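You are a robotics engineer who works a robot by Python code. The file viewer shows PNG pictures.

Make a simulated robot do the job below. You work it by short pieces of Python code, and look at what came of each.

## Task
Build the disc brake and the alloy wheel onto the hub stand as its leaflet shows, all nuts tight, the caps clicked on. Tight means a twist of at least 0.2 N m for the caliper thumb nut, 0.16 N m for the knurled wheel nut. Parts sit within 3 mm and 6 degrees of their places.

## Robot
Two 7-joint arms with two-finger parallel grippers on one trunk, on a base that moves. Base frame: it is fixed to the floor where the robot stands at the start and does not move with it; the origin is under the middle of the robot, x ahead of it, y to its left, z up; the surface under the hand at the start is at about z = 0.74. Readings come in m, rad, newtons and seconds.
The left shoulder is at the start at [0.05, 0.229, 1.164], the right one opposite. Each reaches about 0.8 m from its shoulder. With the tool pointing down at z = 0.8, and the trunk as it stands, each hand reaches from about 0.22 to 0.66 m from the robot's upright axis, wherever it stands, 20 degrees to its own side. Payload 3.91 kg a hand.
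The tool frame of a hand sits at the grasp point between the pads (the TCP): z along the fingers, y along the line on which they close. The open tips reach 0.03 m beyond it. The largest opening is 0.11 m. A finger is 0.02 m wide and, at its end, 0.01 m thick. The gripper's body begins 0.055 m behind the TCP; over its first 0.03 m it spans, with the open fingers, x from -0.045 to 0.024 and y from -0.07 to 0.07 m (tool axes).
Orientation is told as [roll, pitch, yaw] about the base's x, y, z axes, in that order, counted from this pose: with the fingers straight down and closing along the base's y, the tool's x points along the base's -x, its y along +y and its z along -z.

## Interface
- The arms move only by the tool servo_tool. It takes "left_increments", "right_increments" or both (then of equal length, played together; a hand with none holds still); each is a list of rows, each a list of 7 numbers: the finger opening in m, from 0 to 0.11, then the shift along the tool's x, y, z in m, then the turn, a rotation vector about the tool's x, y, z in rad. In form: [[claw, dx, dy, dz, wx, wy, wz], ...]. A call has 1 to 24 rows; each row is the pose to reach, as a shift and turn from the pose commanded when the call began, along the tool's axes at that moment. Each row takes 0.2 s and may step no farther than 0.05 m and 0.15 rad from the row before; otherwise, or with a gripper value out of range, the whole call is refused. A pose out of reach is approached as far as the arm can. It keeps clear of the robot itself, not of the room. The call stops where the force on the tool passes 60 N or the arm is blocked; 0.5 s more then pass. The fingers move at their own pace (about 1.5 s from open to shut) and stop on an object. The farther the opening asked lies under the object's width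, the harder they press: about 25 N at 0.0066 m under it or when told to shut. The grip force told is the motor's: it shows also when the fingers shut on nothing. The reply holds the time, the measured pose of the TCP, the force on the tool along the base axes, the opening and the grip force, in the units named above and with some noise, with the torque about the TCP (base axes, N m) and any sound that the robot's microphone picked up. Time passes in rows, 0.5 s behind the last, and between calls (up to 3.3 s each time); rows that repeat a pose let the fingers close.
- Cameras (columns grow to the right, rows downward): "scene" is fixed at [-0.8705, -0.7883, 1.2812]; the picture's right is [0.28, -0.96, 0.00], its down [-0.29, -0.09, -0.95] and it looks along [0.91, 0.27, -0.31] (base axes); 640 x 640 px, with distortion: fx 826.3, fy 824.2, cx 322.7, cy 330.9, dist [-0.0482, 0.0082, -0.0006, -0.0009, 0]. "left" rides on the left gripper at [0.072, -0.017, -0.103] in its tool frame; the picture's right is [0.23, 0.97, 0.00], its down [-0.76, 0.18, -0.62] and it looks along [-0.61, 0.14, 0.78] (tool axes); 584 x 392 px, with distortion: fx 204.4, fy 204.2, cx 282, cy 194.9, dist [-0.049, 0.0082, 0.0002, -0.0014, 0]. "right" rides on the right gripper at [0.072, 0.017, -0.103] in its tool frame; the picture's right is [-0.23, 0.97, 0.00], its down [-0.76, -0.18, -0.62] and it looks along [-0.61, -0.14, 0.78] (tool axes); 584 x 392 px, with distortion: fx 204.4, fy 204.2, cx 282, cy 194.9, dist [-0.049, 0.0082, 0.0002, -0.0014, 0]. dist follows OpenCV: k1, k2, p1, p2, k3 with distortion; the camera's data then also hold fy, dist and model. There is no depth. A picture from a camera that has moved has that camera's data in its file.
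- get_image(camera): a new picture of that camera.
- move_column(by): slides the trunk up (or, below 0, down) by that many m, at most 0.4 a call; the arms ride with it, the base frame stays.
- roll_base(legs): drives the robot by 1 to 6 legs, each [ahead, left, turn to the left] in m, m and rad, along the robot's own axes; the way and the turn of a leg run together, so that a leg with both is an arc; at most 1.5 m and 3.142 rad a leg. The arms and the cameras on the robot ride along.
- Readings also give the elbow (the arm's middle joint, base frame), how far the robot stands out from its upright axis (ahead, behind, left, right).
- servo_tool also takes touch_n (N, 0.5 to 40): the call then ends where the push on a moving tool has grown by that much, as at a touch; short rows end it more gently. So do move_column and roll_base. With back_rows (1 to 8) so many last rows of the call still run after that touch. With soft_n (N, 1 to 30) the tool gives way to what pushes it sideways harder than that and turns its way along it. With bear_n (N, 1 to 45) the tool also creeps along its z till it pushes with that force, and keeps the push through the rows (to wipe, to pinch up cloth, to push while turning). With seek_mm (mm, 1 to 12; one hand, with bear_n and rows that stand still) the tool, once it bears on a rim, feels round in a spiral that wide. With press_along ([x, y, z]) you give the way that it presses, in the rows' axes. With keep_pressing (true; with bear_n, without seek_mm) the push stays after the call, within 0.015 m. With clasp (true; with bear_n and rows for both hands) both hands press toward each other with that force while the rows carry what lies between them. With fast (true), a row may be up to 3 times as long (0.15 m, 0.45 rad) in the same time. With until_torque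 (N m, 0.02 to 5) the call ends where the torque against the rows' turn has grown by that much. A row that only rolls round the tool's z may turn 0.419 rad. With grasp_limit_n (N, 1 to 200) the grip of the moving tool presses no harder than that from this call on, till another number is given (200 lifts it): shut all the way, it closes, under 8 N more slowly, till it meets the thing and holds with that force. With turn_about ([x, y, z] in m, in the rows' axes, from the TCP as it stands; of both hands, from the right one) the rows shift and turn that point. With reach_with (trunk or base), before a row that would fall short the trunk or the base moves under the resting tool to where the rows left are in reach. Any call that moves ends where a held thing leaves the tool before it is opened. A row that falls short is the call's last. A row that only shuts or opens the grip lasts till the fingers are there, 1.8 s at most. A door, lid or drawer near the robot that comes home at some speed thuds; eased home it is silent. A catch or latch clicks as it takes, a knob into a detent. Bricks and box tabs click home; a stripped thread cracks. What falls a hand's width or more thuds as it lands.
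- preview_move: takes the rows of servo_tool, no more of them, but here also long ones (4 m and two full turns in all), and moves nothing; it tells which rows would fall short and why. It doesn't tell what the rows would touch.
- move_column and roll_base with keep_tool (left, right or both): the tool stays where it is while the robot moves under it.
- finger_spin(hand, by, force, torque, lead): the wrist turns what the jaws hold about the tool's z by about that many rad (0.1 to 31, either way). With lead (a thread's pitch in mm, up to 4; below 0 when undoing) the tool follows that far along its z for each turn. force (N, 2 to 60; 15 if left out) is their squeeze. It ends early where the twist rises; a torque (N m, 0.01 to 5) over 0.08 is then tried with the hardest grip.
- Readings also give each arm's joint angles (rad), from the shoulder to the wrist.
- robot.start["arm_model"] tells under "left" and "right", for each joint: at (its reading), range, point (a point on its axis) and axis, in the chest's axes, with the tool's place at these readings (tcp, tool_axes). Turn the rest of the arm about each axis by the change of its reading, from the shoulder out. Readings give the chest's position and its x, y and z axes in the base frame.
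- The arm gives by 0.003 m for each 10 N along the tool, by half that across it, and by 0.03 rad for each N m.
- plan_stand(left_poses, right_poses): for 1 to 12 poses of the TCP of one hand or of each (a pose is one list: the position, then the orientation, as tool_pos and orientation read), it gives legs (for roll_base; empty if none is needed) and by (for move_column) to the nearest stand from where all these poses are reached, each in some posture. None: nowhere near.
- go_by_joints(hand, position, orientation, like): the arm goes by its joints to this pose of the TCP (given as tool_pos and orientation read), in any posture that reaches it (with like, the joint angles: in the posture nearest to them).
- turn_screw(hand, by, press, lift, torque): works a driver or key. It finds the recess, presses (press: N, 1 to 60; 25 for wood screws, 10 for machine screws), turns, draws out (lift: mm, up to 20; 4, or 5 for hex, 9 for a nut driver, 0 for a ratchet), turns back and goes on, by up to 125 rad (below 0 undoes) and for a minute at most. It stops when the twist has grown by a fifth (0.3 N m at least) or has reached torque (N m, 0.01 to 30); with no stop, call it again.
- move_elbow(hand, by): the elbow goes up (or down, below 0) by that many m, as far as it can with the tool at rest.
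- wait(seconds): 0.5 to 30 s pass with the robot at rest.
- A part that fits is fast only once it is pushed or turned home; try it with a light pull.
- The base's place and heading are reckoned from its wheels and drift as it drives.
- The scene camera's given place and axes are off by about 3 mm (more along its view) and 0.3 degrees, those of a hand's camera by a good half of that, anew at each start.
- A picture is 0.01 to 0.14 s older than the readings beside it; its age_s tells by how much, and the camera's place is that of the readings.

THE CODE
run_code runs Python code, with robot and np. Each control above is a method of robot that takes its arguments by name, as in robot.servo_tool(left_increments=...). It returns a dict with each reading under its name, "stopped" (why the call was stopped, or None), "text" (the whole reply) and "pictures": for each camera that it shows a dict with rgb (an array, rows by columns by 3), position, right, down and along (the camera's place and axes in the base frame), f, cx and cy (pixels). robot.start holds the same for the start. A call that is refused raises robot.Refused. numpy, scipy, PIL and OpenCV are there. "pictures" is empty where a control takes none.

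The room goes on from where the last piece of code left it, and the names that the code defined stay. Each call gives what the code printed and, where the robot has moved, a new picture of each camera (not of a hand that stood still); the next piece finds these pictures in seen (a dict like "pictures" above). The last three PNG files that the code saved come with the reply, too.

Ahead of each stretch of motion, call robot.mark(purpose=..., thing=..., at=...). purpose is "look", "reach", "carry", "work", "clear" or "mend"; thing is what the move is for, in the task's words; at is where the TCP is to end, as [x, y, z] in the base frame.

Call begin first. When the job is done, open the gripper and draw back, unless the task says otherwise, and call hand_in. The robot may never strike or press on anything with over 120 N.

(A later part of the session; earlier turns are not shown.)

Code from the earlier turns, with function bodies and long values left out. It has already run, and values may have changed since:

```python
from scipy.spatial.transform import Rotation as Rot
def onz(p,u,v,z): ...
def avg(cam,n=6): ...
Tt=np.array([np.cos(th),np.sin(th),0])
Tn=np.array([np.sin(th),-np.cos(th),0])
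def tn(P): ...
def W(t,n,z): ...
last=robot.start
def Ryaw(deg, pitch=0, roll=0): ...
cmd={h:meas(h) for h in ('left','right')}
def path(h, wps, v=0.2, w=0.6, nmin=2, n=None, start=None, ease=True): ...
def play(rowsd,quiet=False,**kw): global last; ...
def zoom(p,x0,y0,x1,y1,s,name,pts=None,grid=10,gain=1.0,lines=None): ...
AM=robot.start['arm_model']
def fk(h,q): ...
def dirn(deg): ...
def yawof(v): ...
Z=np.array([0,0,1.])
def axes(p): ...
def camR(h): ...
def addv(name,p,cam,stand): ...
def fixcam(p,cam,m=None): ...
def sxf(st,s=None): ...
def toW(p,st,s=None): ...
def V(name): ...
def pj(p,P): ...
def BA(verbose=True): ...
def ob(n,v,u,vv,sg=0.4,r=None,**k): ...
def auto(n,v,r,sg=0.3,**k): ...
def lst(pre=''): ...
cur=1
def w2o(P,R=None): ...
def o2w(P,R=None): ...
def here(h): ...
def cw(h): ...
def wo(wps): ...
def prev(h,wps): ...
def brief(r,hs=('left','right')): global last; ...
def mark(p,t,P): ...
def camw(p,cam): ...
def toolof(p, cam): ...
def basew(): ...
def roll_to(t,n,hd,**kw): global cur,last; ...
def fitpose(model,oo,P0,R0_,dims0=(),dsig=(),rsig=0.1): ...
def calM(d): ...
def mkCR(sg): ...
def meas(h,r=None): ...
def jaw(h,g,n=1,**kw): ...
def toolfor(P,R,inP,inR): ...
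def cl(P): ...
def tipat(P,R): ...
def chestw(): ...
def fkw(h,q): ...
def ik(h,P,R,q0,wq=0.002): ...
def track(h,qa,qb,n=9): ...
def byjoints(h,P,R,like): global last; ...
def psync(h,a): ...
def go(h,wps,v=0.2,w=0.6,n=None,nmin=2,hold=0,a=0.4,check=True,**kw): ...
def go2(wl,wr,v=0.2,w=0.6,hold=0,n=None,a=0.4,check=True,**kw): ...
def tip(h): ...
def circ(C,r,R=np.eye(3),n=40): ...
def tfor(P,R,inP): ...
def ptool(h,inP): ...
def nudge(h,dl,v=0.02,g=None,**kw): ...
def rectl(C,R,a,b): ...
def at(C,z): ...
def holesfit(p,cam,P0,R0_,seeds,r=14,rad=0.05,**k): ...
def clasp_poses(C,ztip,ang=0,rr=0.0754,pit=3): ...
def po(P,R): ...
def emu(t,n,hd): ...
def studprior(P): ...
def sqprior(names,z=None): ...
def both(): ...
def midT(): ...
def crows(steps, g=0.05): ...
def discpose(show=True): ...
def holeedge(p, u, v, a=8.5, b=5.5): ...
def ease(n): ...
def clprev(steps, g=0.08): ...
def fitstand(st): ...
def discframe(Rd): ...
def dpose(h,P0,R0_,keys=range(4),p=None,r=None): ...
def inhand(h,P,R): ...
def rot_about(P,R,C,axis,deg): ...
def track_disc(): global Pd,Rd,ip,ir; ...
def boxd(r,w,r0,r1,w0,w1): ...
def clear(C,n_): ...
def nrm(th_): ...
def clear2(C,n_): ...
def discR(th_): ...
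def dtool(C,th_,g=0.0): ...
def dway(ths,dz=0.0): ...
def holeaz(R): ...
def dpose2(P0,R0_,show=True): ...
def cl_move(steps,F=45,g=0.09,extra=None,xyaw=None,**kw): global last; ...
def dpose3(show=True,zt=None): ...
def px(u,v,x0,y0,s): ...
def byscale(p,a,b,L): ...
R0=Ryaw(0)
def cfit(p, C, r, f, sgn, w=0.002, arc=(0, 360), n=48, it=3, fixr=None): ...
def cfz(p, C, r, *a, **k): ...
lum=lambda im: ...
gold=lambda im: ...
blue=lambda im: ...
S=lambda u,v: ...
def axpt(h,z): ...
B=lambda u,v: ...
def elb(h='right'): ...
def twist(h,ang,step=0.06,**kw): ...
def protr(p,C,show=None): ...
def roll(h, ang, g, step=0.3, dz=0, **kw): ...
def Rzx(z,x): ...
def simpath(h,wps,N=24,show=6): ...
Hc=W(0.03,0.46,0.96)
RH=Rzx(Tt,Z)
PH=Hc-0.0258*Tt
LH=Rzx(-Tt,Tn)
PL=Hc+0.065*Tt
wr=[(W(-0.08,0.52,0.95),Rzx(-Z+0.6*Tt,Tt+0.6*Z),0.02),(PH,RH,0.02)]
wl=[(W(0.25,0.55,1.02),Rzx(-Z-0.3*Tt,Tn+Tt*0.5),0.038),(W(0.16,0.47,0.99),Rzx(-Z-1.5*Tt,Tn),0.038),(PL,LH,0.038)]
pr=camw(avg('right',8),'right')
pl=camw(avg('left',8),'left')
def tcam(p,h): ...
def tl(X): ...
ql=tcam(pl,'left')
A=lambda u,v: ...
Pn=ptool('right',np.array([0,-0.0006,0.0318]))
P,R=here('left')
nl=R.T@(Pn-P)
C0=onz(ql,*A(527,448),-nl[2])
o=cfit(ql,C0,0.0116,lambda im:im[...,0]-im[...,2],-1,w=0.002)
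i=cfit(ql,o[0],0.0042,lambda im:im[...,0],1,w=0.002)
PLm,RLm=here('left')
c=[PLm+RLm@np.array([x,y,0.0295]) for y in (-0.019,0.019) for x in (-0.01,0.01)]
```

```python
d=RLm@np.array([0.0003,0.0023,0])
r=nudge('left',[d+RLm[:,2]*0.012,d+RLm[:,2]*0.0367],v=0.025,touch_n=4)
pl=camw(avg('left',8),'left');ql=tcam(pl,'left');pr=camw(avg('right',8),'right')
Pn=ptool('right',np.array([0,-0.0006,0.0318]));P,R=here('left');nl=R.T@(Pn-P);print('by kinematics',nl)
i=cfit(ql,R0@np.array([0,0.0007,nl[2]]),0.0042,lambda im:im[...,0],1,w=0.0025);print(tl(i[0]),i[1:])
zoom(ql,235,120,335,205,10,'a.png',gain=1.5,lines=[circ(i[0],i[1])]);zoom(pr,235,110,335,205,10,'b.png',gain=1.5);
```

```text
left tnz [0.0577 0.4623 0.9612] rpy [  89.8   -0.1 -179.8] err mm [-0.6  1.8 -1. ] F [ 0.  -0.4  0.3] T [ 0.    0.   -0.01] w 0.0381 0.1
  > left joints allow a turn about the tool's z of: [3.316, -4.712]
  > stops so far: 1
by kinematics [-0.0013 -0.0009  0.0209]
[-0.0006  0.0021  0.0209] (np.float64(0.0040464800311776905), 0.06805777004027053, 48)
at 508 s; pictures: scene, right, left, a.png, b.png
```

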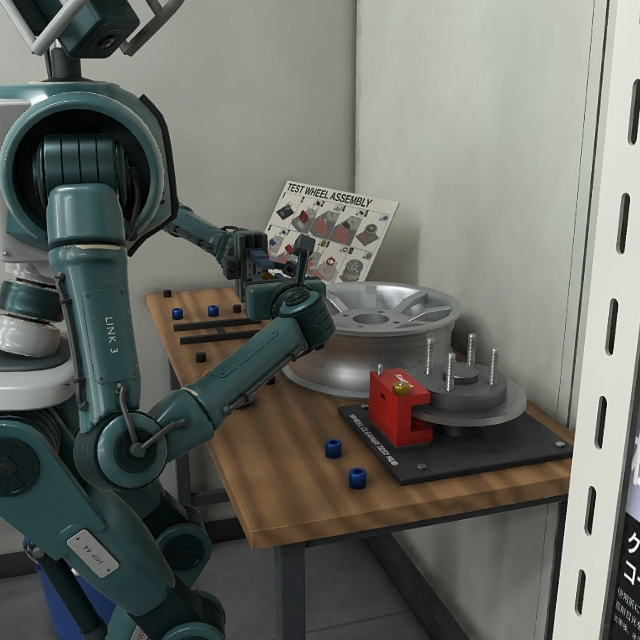

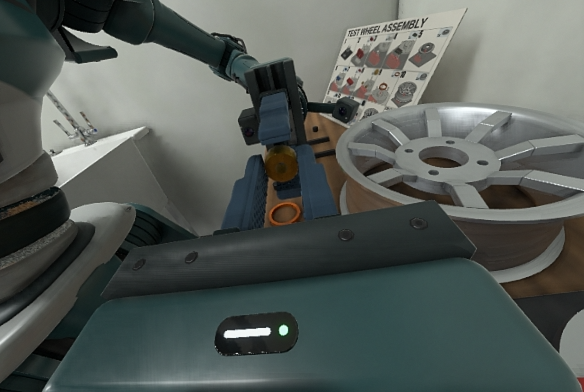

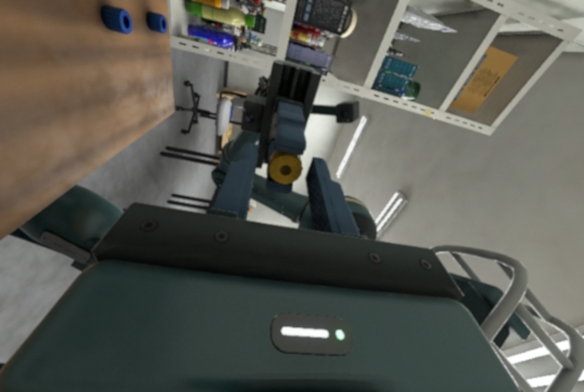

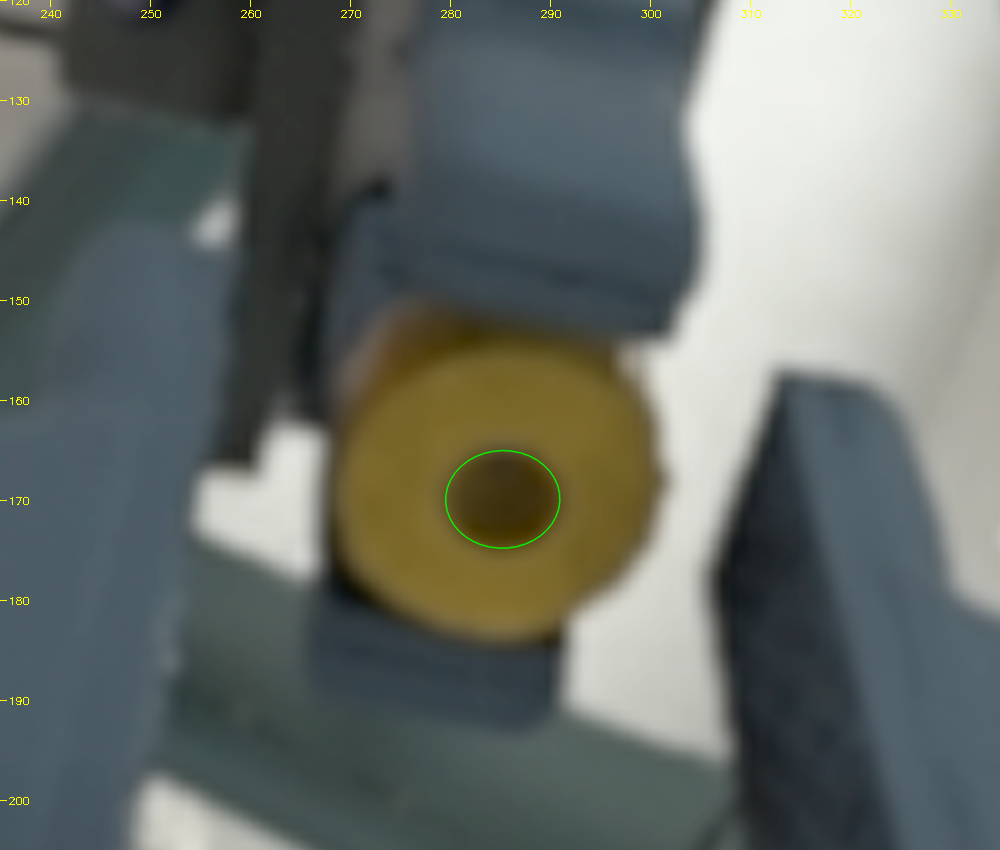

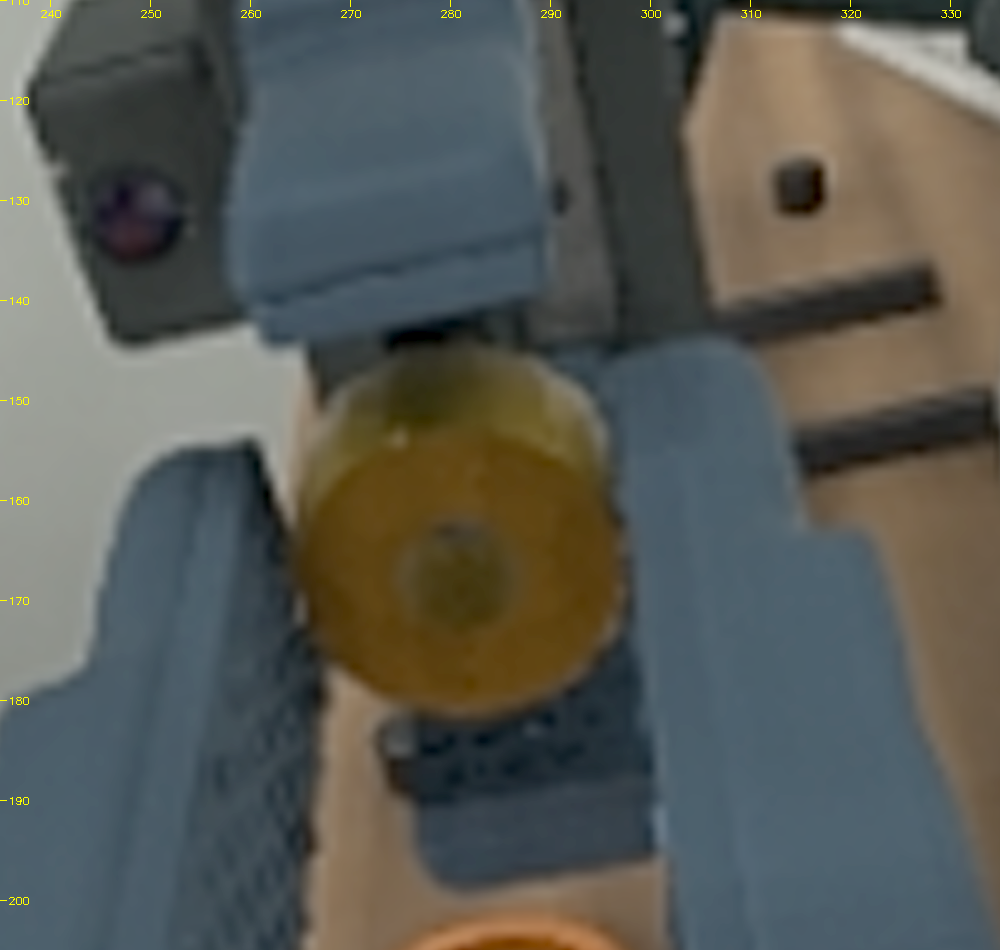

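```python
r=nudge('left',[RLm@np.array([-0.0003,0.0012,0.002])],v=0.02)
r=jaw('left',0.020,n=3)
print(r['left_grip_width'],r['left_gripper_force'])
if 0.022<r['left_grip_width']<0.0255 and r['left_gripper_force']>8:
    r=jaw('right',0.040,n=2)
    r=nudge('right',[-Tt*0.03],v=0.05)
pl=camw(avg('left',8),'left');ql=tcam(pl,'left');pr=camw(avg('right',8),'right')
i=cfit(ql,R0@np.array([0,0.0007,0.019]),0.0042,lambda im:im[...,0],1,w=0.0025);print(tl(i[0]),i[1:])
zoom(ql,235,120,335,205,10,'a.png',gain=1.5,lines=[circ(i[0],i[1])]);zoom(pr,235,100,335,195,10,'b.png',gain=1.5);
```

```text
left tnz [0.054  0.4617 0.9633] rpy [  89.8   -0.  -179.8] err mm [-2.2  1.6 -0.1] F [-0.2 -0.2 -1.6] T [0. 0. 0.] w 0.0381 0.1
  > left joints allow a turn about the tool's z of: [3.316, -4.712]
  > stops so far: 1
left tnz [0.054  0.4616 0.9635] rpy [  89.8   -0.  -179.8] err mm [-2.3  1.5  0.1] F [-0.   1.1  0. ] T [-0.02 -0.    0.  ] w 0.0242 14.9
  > left_mean force: [0.14, 0.04, 0.43]
  > right_mean force: [-0.15, 0.0, -0.85]
  > left joints allow a turn about the tool's z of: [3.316, -4.712]
  > stops so far: 1
0.0242 14.9
right tnz [0.0049 0.4615 0.9603] rpy [ 69.3  89.8 -21.1] err mm [0.8 1.5 0.3] F [ 0.   1.  -0.1] T [-0.01 -0.01  0.  ] w 0.0407 0.1
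  > left_mean force: [0.16, -0.28, 0.45]
  > right_mean force: [0.06, 0.01, -0.04]
  > right joints allow a turn about the tool's z of: [1.745, -4.887]
  > stops so far: 1
right tnz [-0.0254  0.4628  0.959 ] rpy [ 32.7  89.8 -57.7] err mm [ 0.4  2.8 -1. ] F [-0.1  0.8 -0.2] T [ 0.02  0.   -0.01] w 0.0407 0.0
  > right joints allow a turn about the tool's z of: [1.745, -4.887]
  > stops so far: 1
[-0.      0.0005  0.019 ] (np.float64(0.004074466057017037), 0.18196013336974592, 48)
at 512 s; pictures: scene, right, left, a.png, b.png
```

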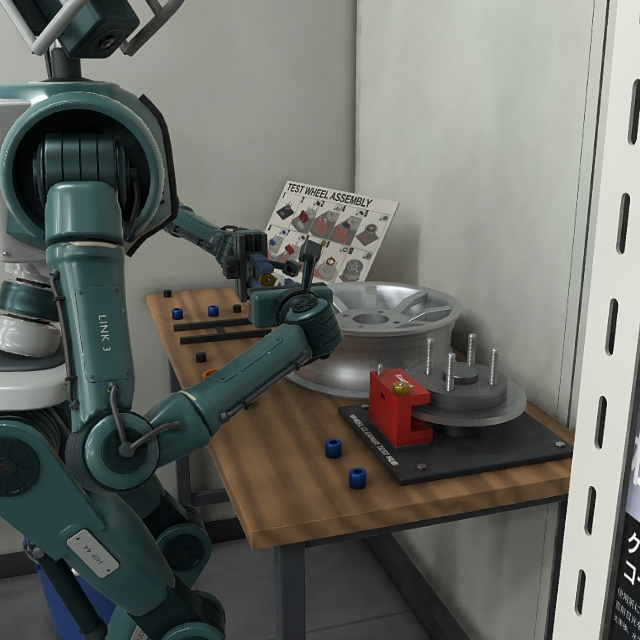

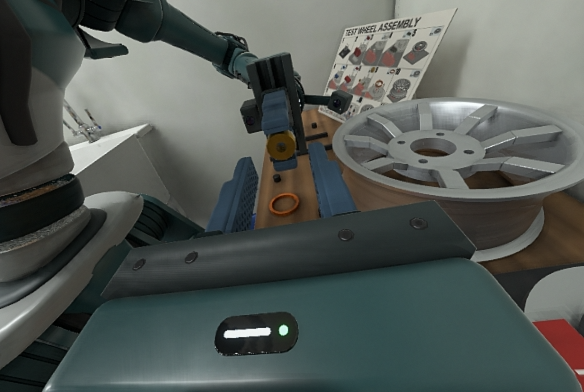

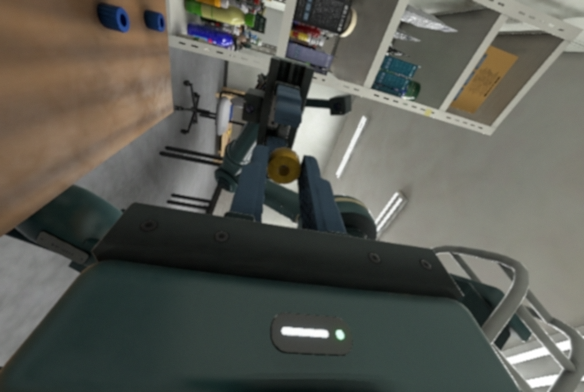

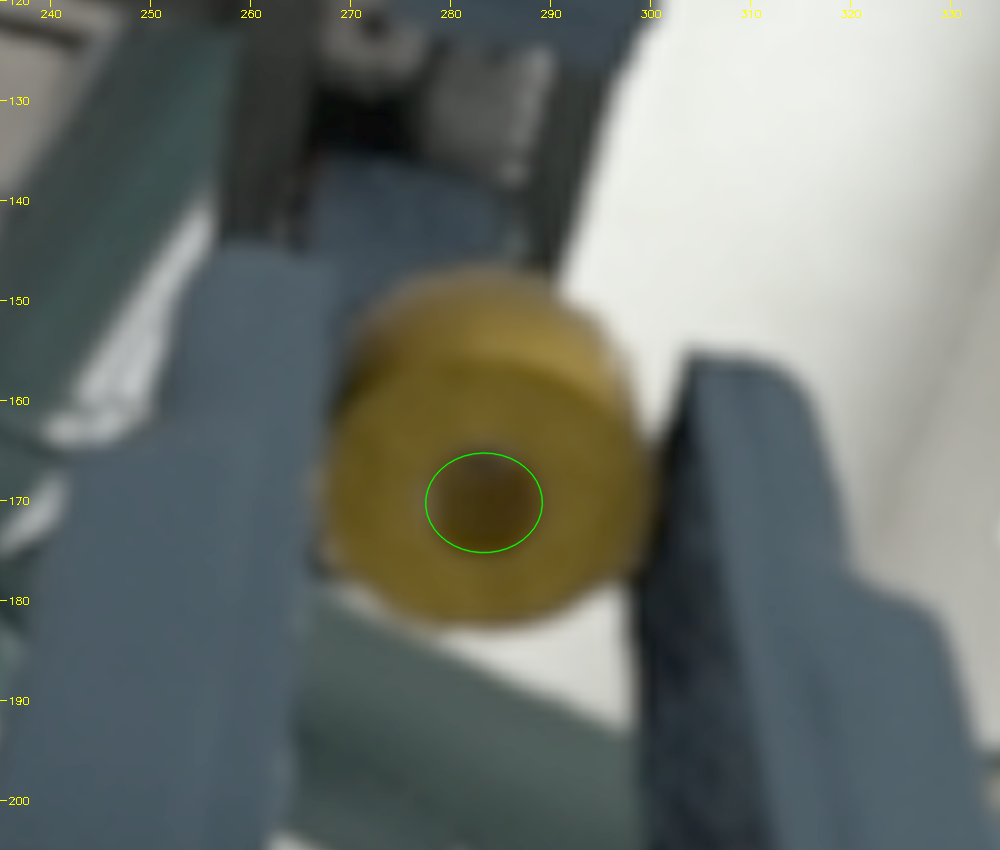

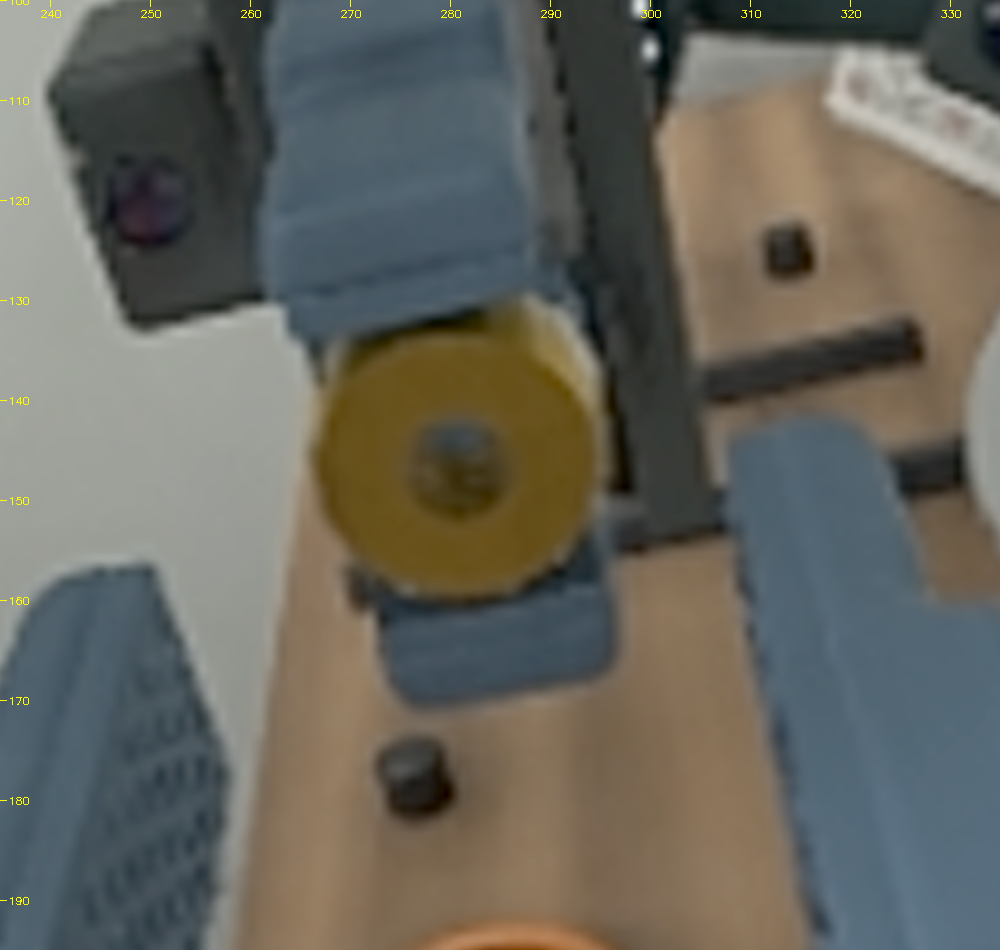

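```python
nutL=np.array([-0.0003,0.0005,0.018])
RL=Ryaw(180);pin=W(-0.0925,0.6015,0.851)
Pt=at(pin,0.851+0.012+0.012)-RL@nutL
wr=[(W(-0.12,0.44,0.97),Rzx(Tt-0.5*Z,Z-0.3*Tn),0.04),(W(-0.24,0.44,0.96),Ryaw(-20),0.08)]
wl=[(W(0.03,0.50,0.965),Rzx(-Tt-0.7*Z,Tn),0.02),(W(-0.07,0.58,0.925),RL,0.02)]
simpath('left',wl+[(Pt,RL,0.02)]);simpath('right',wr)
mark('carry','second gold thumb nut',Pt-Z*0.022)
r=go2(wl,wr,v=0.09,w=0.5,a=0.3)
r=go('left',[(Pt+Z*0.015,RL,0.02),(Pt,RL,0.02)],v=0.05,a=0.4,hold=1)
pl=camw(avg('left',10),'left');ps=fixcam(avg('scene',10),'scene')
zoom(pl,225,95,405,205,6,'a.png',gain=1.4);zoom(ps,355,335,435,415,12,'b.png',gain=1.6);
```

```text
3 [ 1.13  1.08 -1.68  2.29 -0.68  0.2   0.13] err 0.0 margin 0.22 elbow [0.51 0.4  1.09] wrist [0.23 0.48 1.01]
7 [ 1.91  0.78 -2.33  2.29 -0.65  0.02  0.47] err 0.0 margin 0.22 elbow [0.45 0.47 1.22] wrist [0.19 0.5  1.07]
11 [ 2.18  0.36 -2.48  2.16 -0.47  0.04  0.66] err 0.0 margin 0.08 elbow [0.33 0.49 1.32] wrist [0.13 0.52 1.1 ]
15 [ 2.28 -0.   -2.51  1.94 -0.36  0.26  0.82] err 0.0 margin 0.05 elbow [0.23 0.48 1.35] wrist [0.05 0.55 1.12]
19 [ 2.27 -0.3  -2.55  1.62 -0.32  0.6   0.94] err 0.0 margin 0.02 elbow [0.14 0.46 1.34] wrist [-0.04  0.57  1.12]
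23 [ 2.04 -0.4  -2.55  1.26 -0.5   0.83  1.05] err 0.0 margin 0.0 elbow [0.11 0.48 1.27] wrist [-0.09  0.6   1.08]
3 [ 0.    0.66 -0.23  2.22  1.84 -1.24  1.92] err 0.0 margin 0.29 elbow [-0.38  0.2   0.91] wrist [-0.26  0.45  1.01]
7 [ 0.04  0.84 -0.12  2.3   1.81 -1.36  1.86] err 0.0 margin 0.21 elbow [-0.43  0.2   0.95] wrist [-0.29  0.44  1.06]
11 [ 0.23  0.92 -0.21  2.29  1.77 -1.56  1.77] err 0.0 margin 0.22 elbow [-0.45  0.23  0.98] wrist [-0.29  0.46  1.1 ]
15 [ 0.4   0.96 -0.32  2.31  1.67 -1.75  1.66] err 0.0 margin 0.21 elbow [-0.45  0.26  1.  ] wrist [-0.28  0.46  1.13]
19 [ 0.53  0.99 -0.43  2.36  1.53 -1.91  1.52] err 0.0 margin 0.1 elbow [-0.46  0.28  1.02] wrist [-0.26  0.46  1.15]
23 [ 0.59  1.02 -0.52  2.43  1.37 -2.    1.38] err 0.0 margin 0.0 elbow [-0.46  0.28  1.03] wrist [-0.24  0.44  1.15]
left tnz [-0.0711  0.5816  0.9254] rpy [  0.1   0.2 180. ] err mm [-1.1  1.6  0.4] F [ 0.5  0.9 -0.4] T [ 0.02 -0.02  0.02] w 0.0242 14.5
right tnz [-0.239   0.4386  0.9593] rpy [  0.2   0.3 -19.9] err mm [ 1.  -1.4 -0.7] F [ 0.4 -0.6  0.1] T [ 0.01 -0.01  0.03] w 0.0802 0.0
  > left joints allow a turn about the tool's z of: [4.363, -0.524]
  > right joints allow a turn about the tool's z of: [1.571, -4.363]
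  > stops so far: 1
left tnz [-0.0939  0.6029  0.8923] rpy [   0.1   -0.4 -179.9] err mm [-1.9  1.1 -0.7] F [0.  0.5 0.7] T [-0.02  0.02  0.03] w 0.0242 14.3
  > left joints allow a turn about the tool's z of: [4.363, -1.222]
  > stops so far: 1
at 519 s; pictures: scene, right, left, a.png, b.png
```

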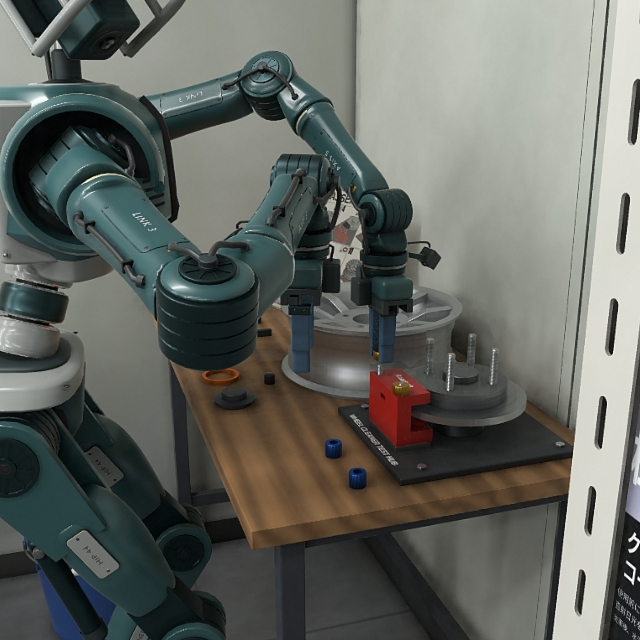

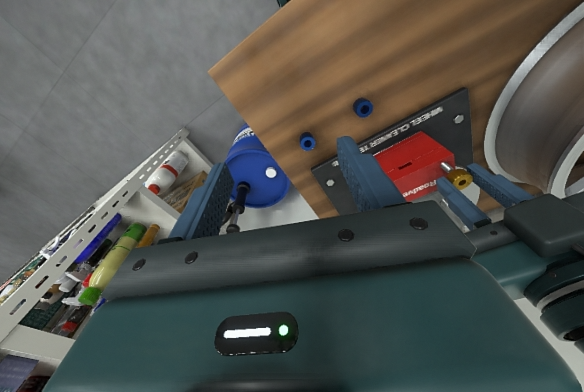

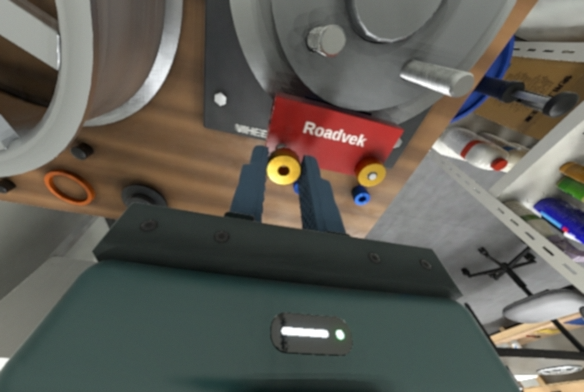

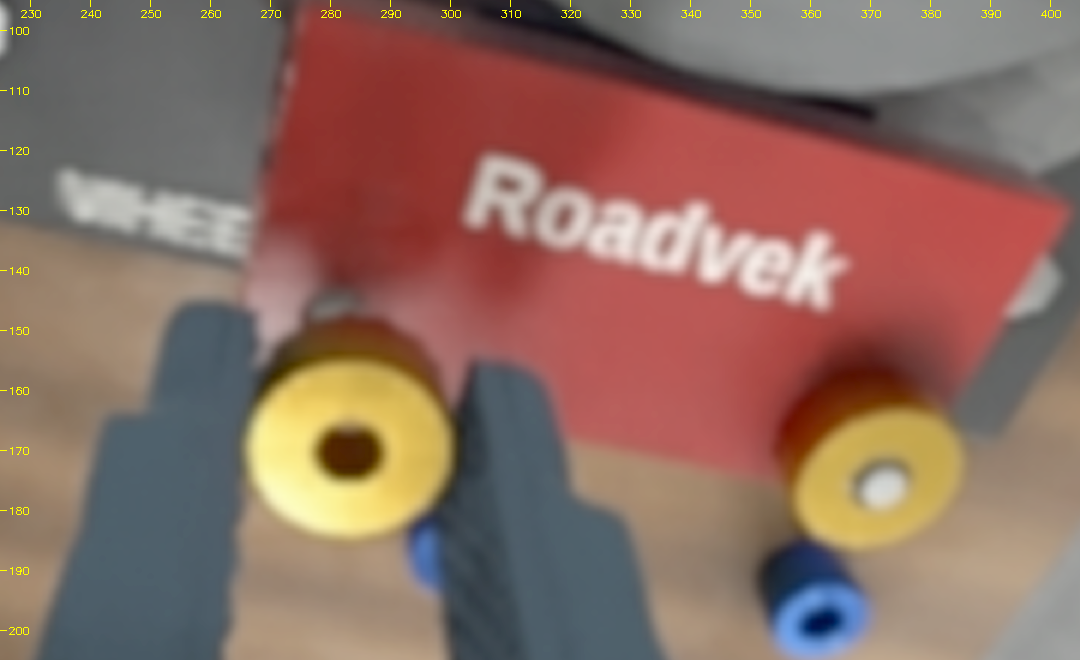

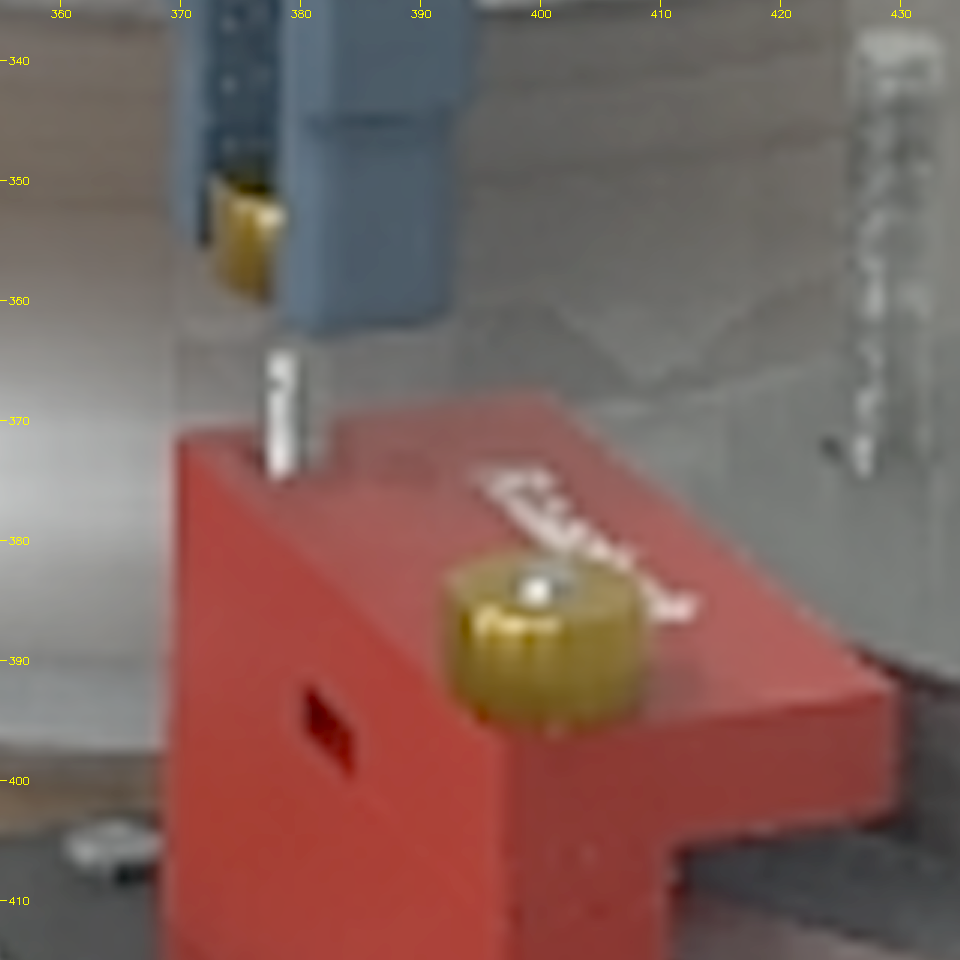

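```python
print(last['left_joint angles'],elb('left'))
A=lambda u,v:px(u,v,225,95,6)
i=cfit(pl,ptool('left',nutL),0.0042,lambda im:im[...,1],1,w=0.002);o=cfit(pl,i[0],0.0116,lambda im:im[...,1],-1,w=0.002);print('nut',tn(i[0]),i[1:],tn(o[0]),o[1:])
o2=cfit(pl,onz(pl,*A(878,478),0.8485),0.0116,lambda im:im[...,1],-1,w=0.002);print('nut2',tn(o2[0]),o2[1:],'pin2 top',tn(onz(pl,*A(882,486),0.851)))
print('pin foot far edge',tn(onz(pl,*A(337,288),0.8362)),'corner',tn(onz(pl,*A(1074,206),0.8362)),'edge',tn(onz(pl,*A(256,230),0.8362)),tn(onz(pl,*A(298,20),0.8362)),tn(onz(pl,*A(760,478),0.8362)))
pr=camw(avg('right',10),'right')
zoom(pr,425,150,490,205,16,'a.png',gain=1.3,lines=[circ(i[0],0.0116),circ(W(-0.0925,0.6015,0.851),0.003),circ(W(-0.0925,0.6015,0.8362),0.004)]);
zoom(ps,365,340,400,380,20,'b.png',gain=1.6,lines=[circ(i[0],0.0117),circ(i[0]-0.012*Z,0.0117),circ(W(-0.0928,0.6008,0.851),0.004)]);
```

```text
[1.923, -0.281, -2.358, 1.253, -0.824, 0.937, 1.218] [0.1359 0.5034 1.2489]
nut [-0.0943  0.6032  0.8743] (np.float64(0.003920439366066845), 0.043215663885215125, 48) [-0.0943  0.6032  0.8743] (np.float64(0.011755203208032748), 0.056134110856128315, 48)
nut2 [-0.1737  0.6004  0.8485] (np.float64(0.011869952888519978), 0.09833080905262588, 48) pin2 top [-0.1729  0.6011  0.851 ]
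pin foot far edge [-0.0922  0.6056  0.8362] corner [-0.1862  0.6408  0.8362] edge [-0.0797  0.6113  0.8362] [-0.0797  0.6387  0.8362] [-0.1634  0.5902  0.8362]
at 519 s; pictures: a.png, b.png
```

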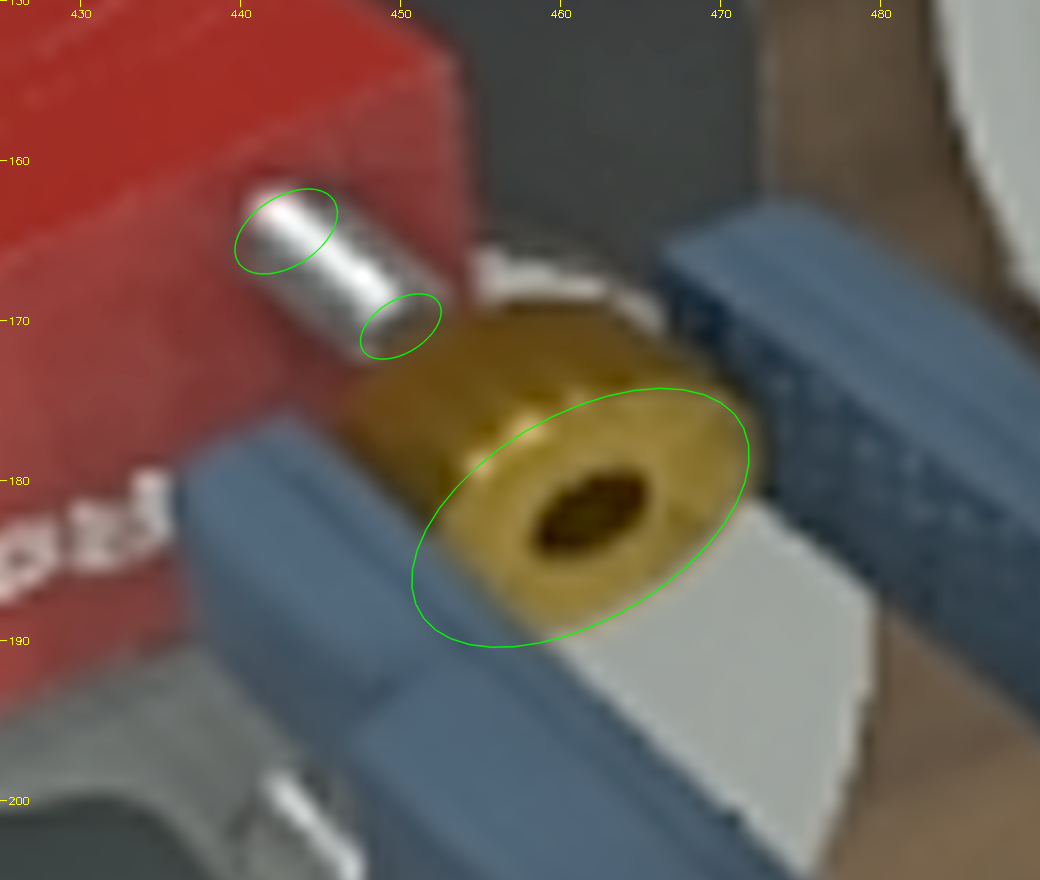

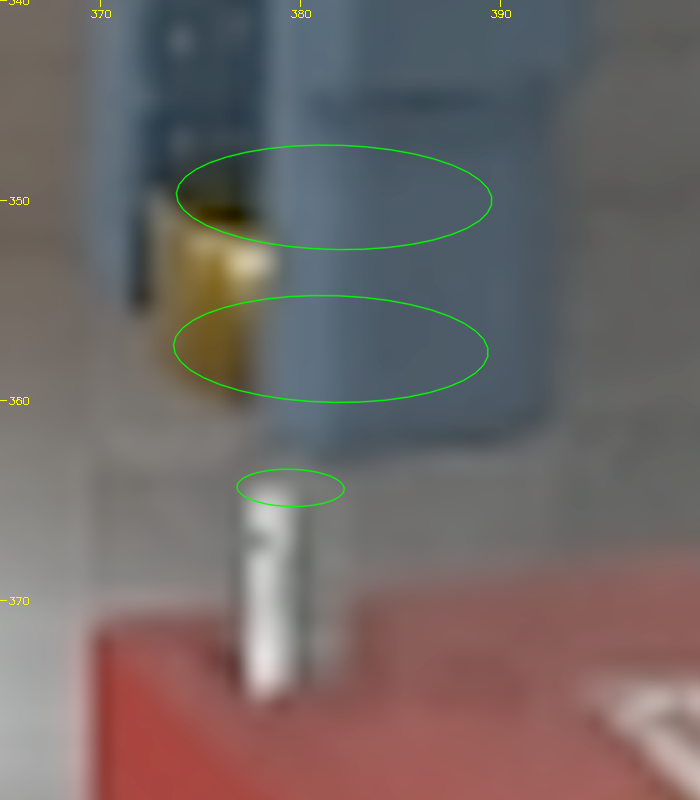

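```python
d=W(0.0013,-0.0016,0)
r=nudge('left',[d-Z*0.004,d-Z*0.028],v=0.012,touch_n=3)
print(tn(tip('left')),'nut bottom',tn(ptool('left',nutL))[2]-0.012)
pl=camw(avg('left',10),'left');ps=fixcam(avg('scene',10),'scene');pr=camw(avg('right',10),'right')
zoom(pl,255,130,315,195,10,'a.png',gain=1.2);zoom(pr,420,145,485,200,12,'c.png',gain=1.3)
zoom(ps,365,350,415,395,20,'b.png',gain=1.6,lines=[circ(W(-0.0928,0.6008,z),0.0117) for z in (0.8362,0.8482)]);
```

```text
left tnz [-0.0923  0.602   0.8726] rpy [   0.4    0.1 -179.9] err mm [0. 0. 0.] F [-5.4  1.8  0. ] T [-0.06  0.02 -0.01] w 0.0242 14.8
  > left joints allow a turn about the tool's z of: [4.363, -1.92]
  > stops so far: 1
  > stopped in row 11 (left hand): the force on the tool changed by as much as was asked; the commanded pose now lies on the row's line, as far along as the tool got
STOPPED stopped in row 11 (left hand): the force on the tool changed by as much as was asked; the commanded pose now lies on the row's line, as far along as the tool got
[-0.0925  0.602   0.8431] nut bottom 0.8425999566665593
at 521 s; pictures: scene, left, a.png, c.png, b.png
```

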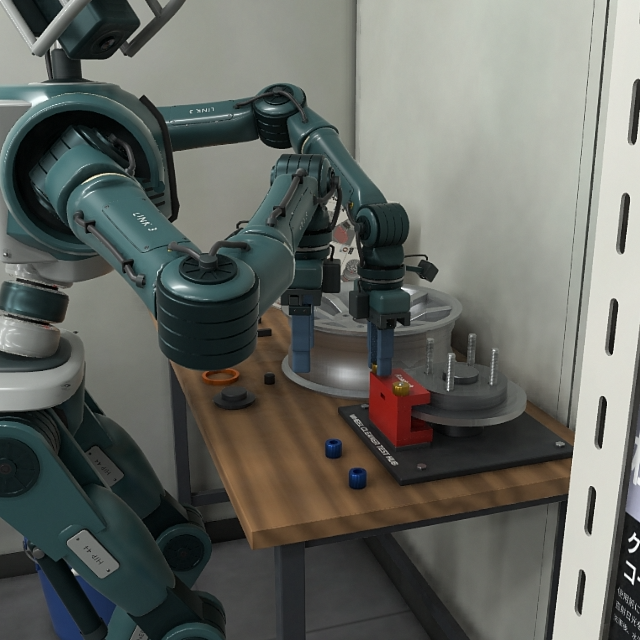

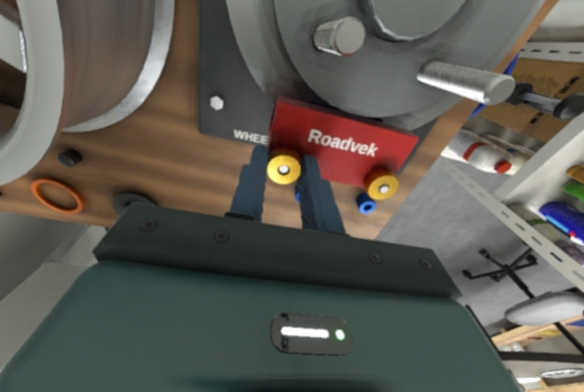

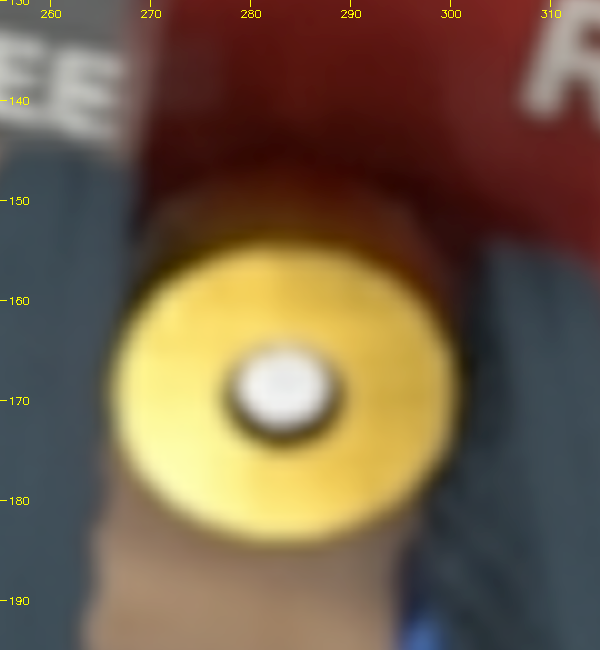

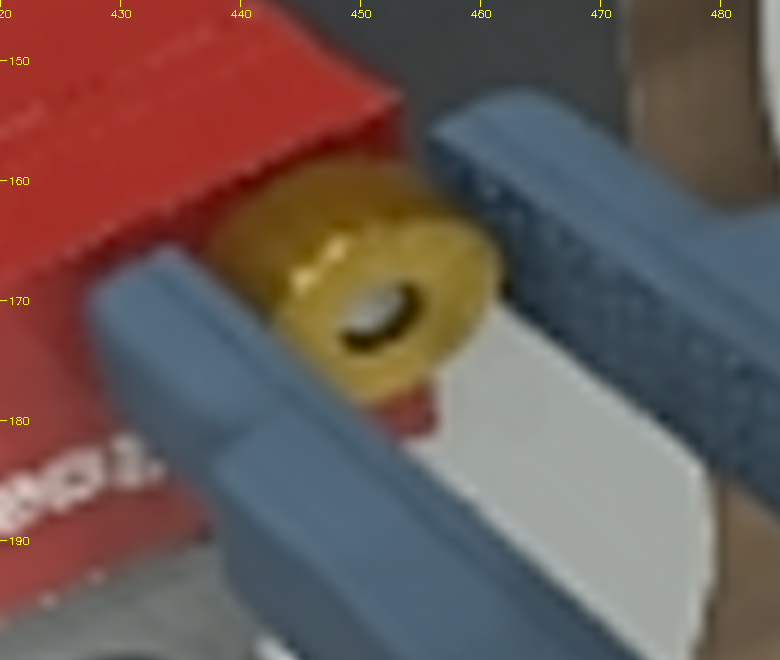

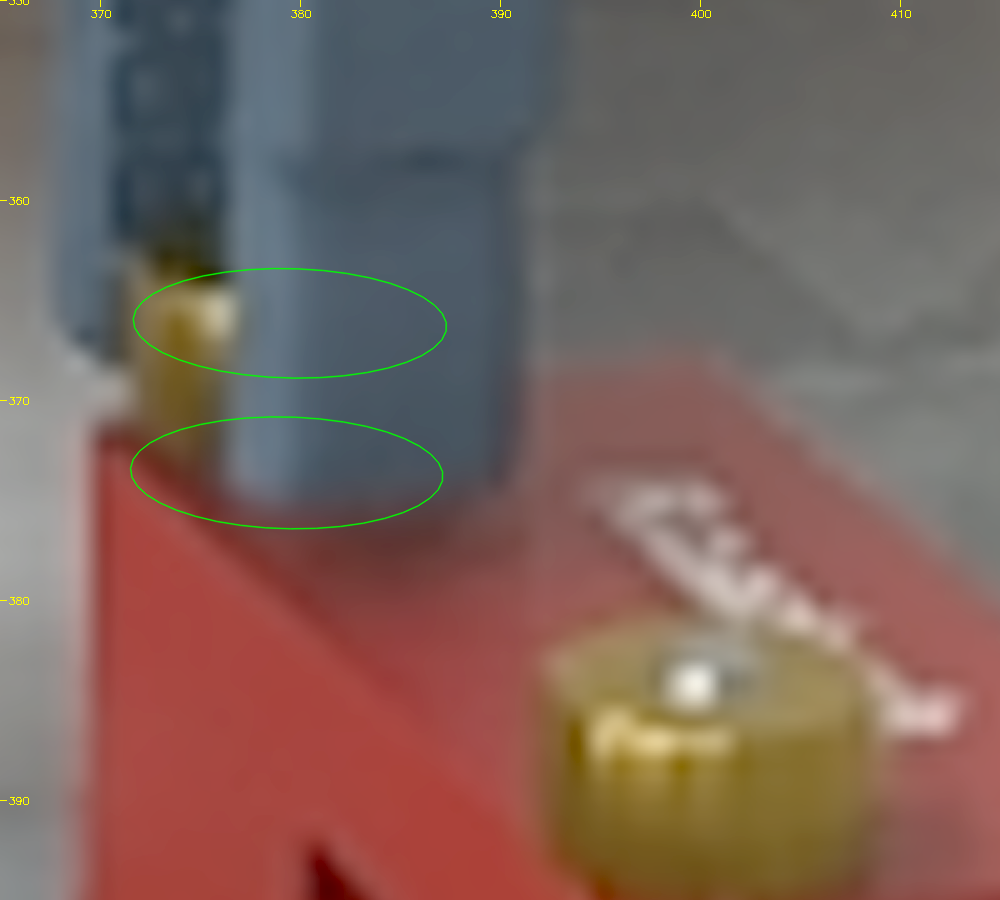

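```python
mark('work','second caliper thumb nut',cw('left')[0]-Z*0.004)
P,R=cmd['left'];A_,_=sxf(cur);dl=A_.T@W(-0.0007,0.0002,0)
rows=[(P+dl*min(1,i/2),R@Rot.from_rotvec([0,0,3.6*i/24]).as_matrix(),0.020) for i in range(1,25)]
r=play({'left':rows},bear_n=3)
print(tn(tip('left')),'nut bottom',tn(ptool('left',nutL))[2]-0.012,last['left_joint angles'],elb('left'))
pl=camw(avg('left',10),'left');ps=fixcam(avg('scene',10),'scene');pr=camw(avg('right',10),'right')
zoom(pl,255,130,315,195,10,'a.png',gain=1.2);zoom(pr,420,145,485,200,12,'c.png',gain=1.3)
zoom(ps,365,350,415,395,20,'b.png',gain=1.6,lines=[circ(W(-0.0928,0.6008,z),0.0117) for z in (0.8362,0.8482)]);
```

```text
left tnz [-0.0914  0.6017  0.871 ] rpy [ -0.5   0.  -26.2] err mm [0. 0. 0.] F [-5.   3.5  4.4] T [-0.11 -0.03  0.05] w 0.0242 14.6
  > left joints allow a turn about the tool's z of: [0.698, -5.411]
  > stops so far: 1
[-0.0916  0.6016  0.8415] nut bottom 0.8410422842789773 [1.569, -0.091, -1.911, 1.244, -1.457, 1.241, -2.196] [0.19   0.5355 1.1516]
at 527 s; pictures: scene, left, a.png, c.png, b.png
```

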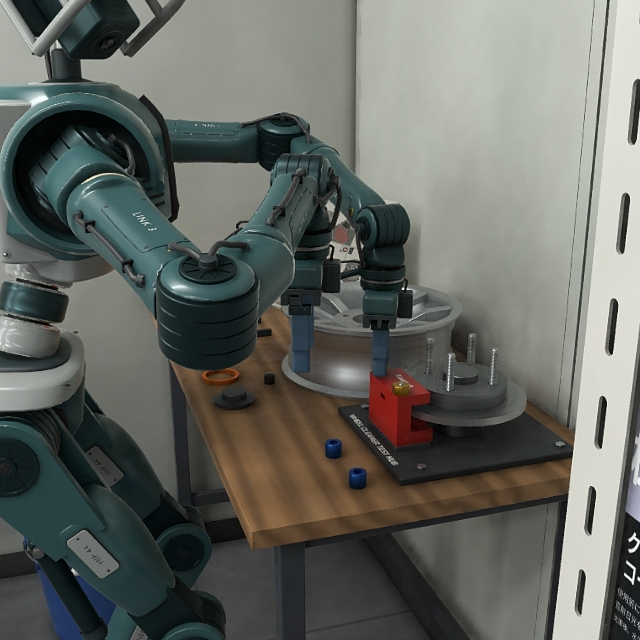

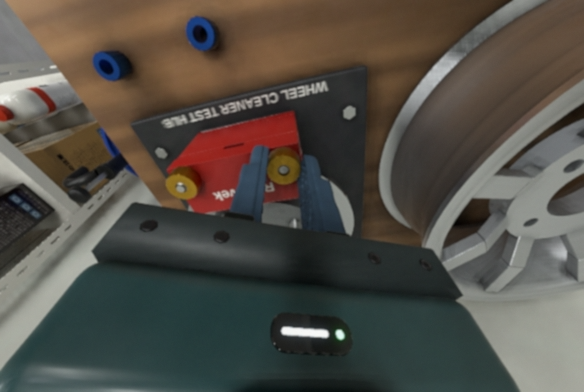

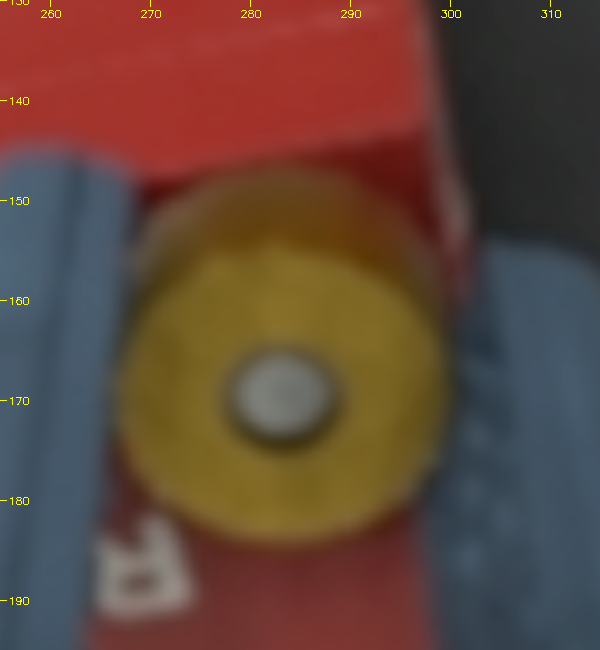

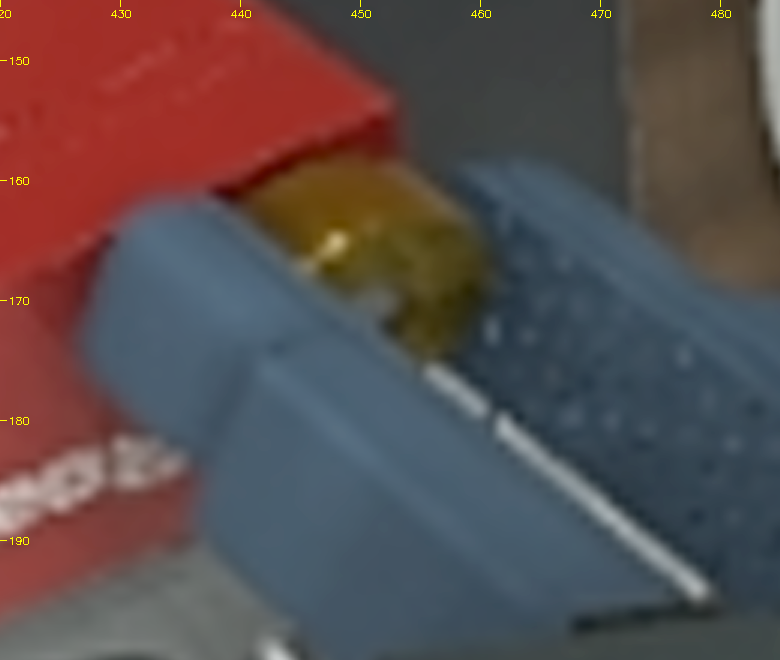

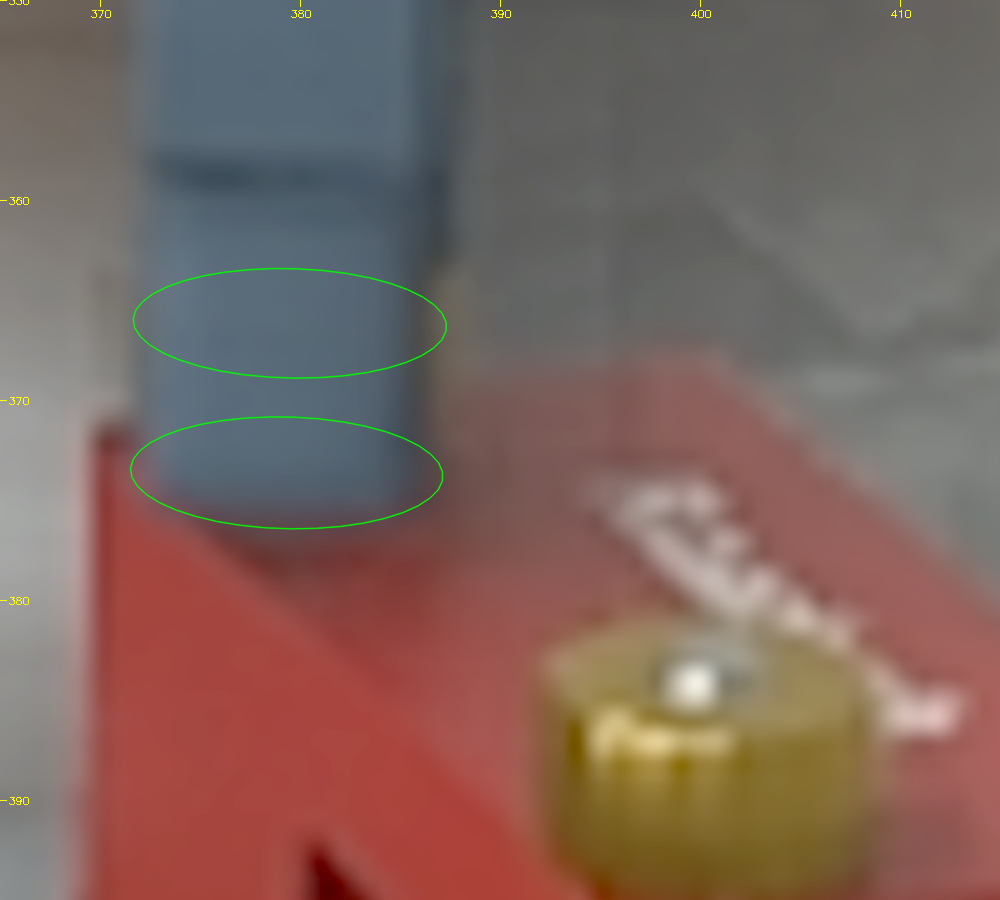

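```python
r=jaw('left',0.034,quiet=True)
P,R=cmd['left'];dl=A_.T@W(-0.0006,0.0004,0.0015)
rows=[(P+dl*min(1,i/3),R@Rot.from_rotvec([0,0,-4.0*i/28]).as_matrix(),0.034) for i in range(1,4)]
r=play({'left':rows},quiet=True)
r=roll('left',-4.0*25/28,0.034,step=0.36)
pl=camw(avg('left',10),'left');ps=fixcam(avg('scene',10),'scene')
o=cfit(pl,W(-0.0925,0.6015,0.8525),0.0116,lambda im:im[...,1],-1,w=0.003);P,R=here('left');print('nut in tool',R.T@(o[0]-P),o[1:],tn(tip('left')))
zoom(pl,255,130,315,195,10,'a.png',gain=1.2)
zoom(ps,365,350,415,395,20,'b.png',gain=1.6,lines=[circ(W(-0.0928,0.6008,z),0.0117) for z in (0.8362,0.8482)]);
```

```text
left tnz [-0.0926  0.6004  0.8711] rpy [   0.    -0.2 -156.7] err mm [-0.6 -1.7 -1.4] F [-0.7  0.7 -0.5] T [ 0.02  0.03 -0.04] w 0.0341 0.0
  > left joints allow a turn about the tool's z of: [4.712, -1.396]
  > stops so far: 1
nut in tool [0.0009 0.0014 0.0186] (np.float64(0.011651321348845804), 0.08292565262902046, 48) [-0.0926  0.6003  0.8416]
at 531 s; pictures: scene, left, a.png, b.png
```

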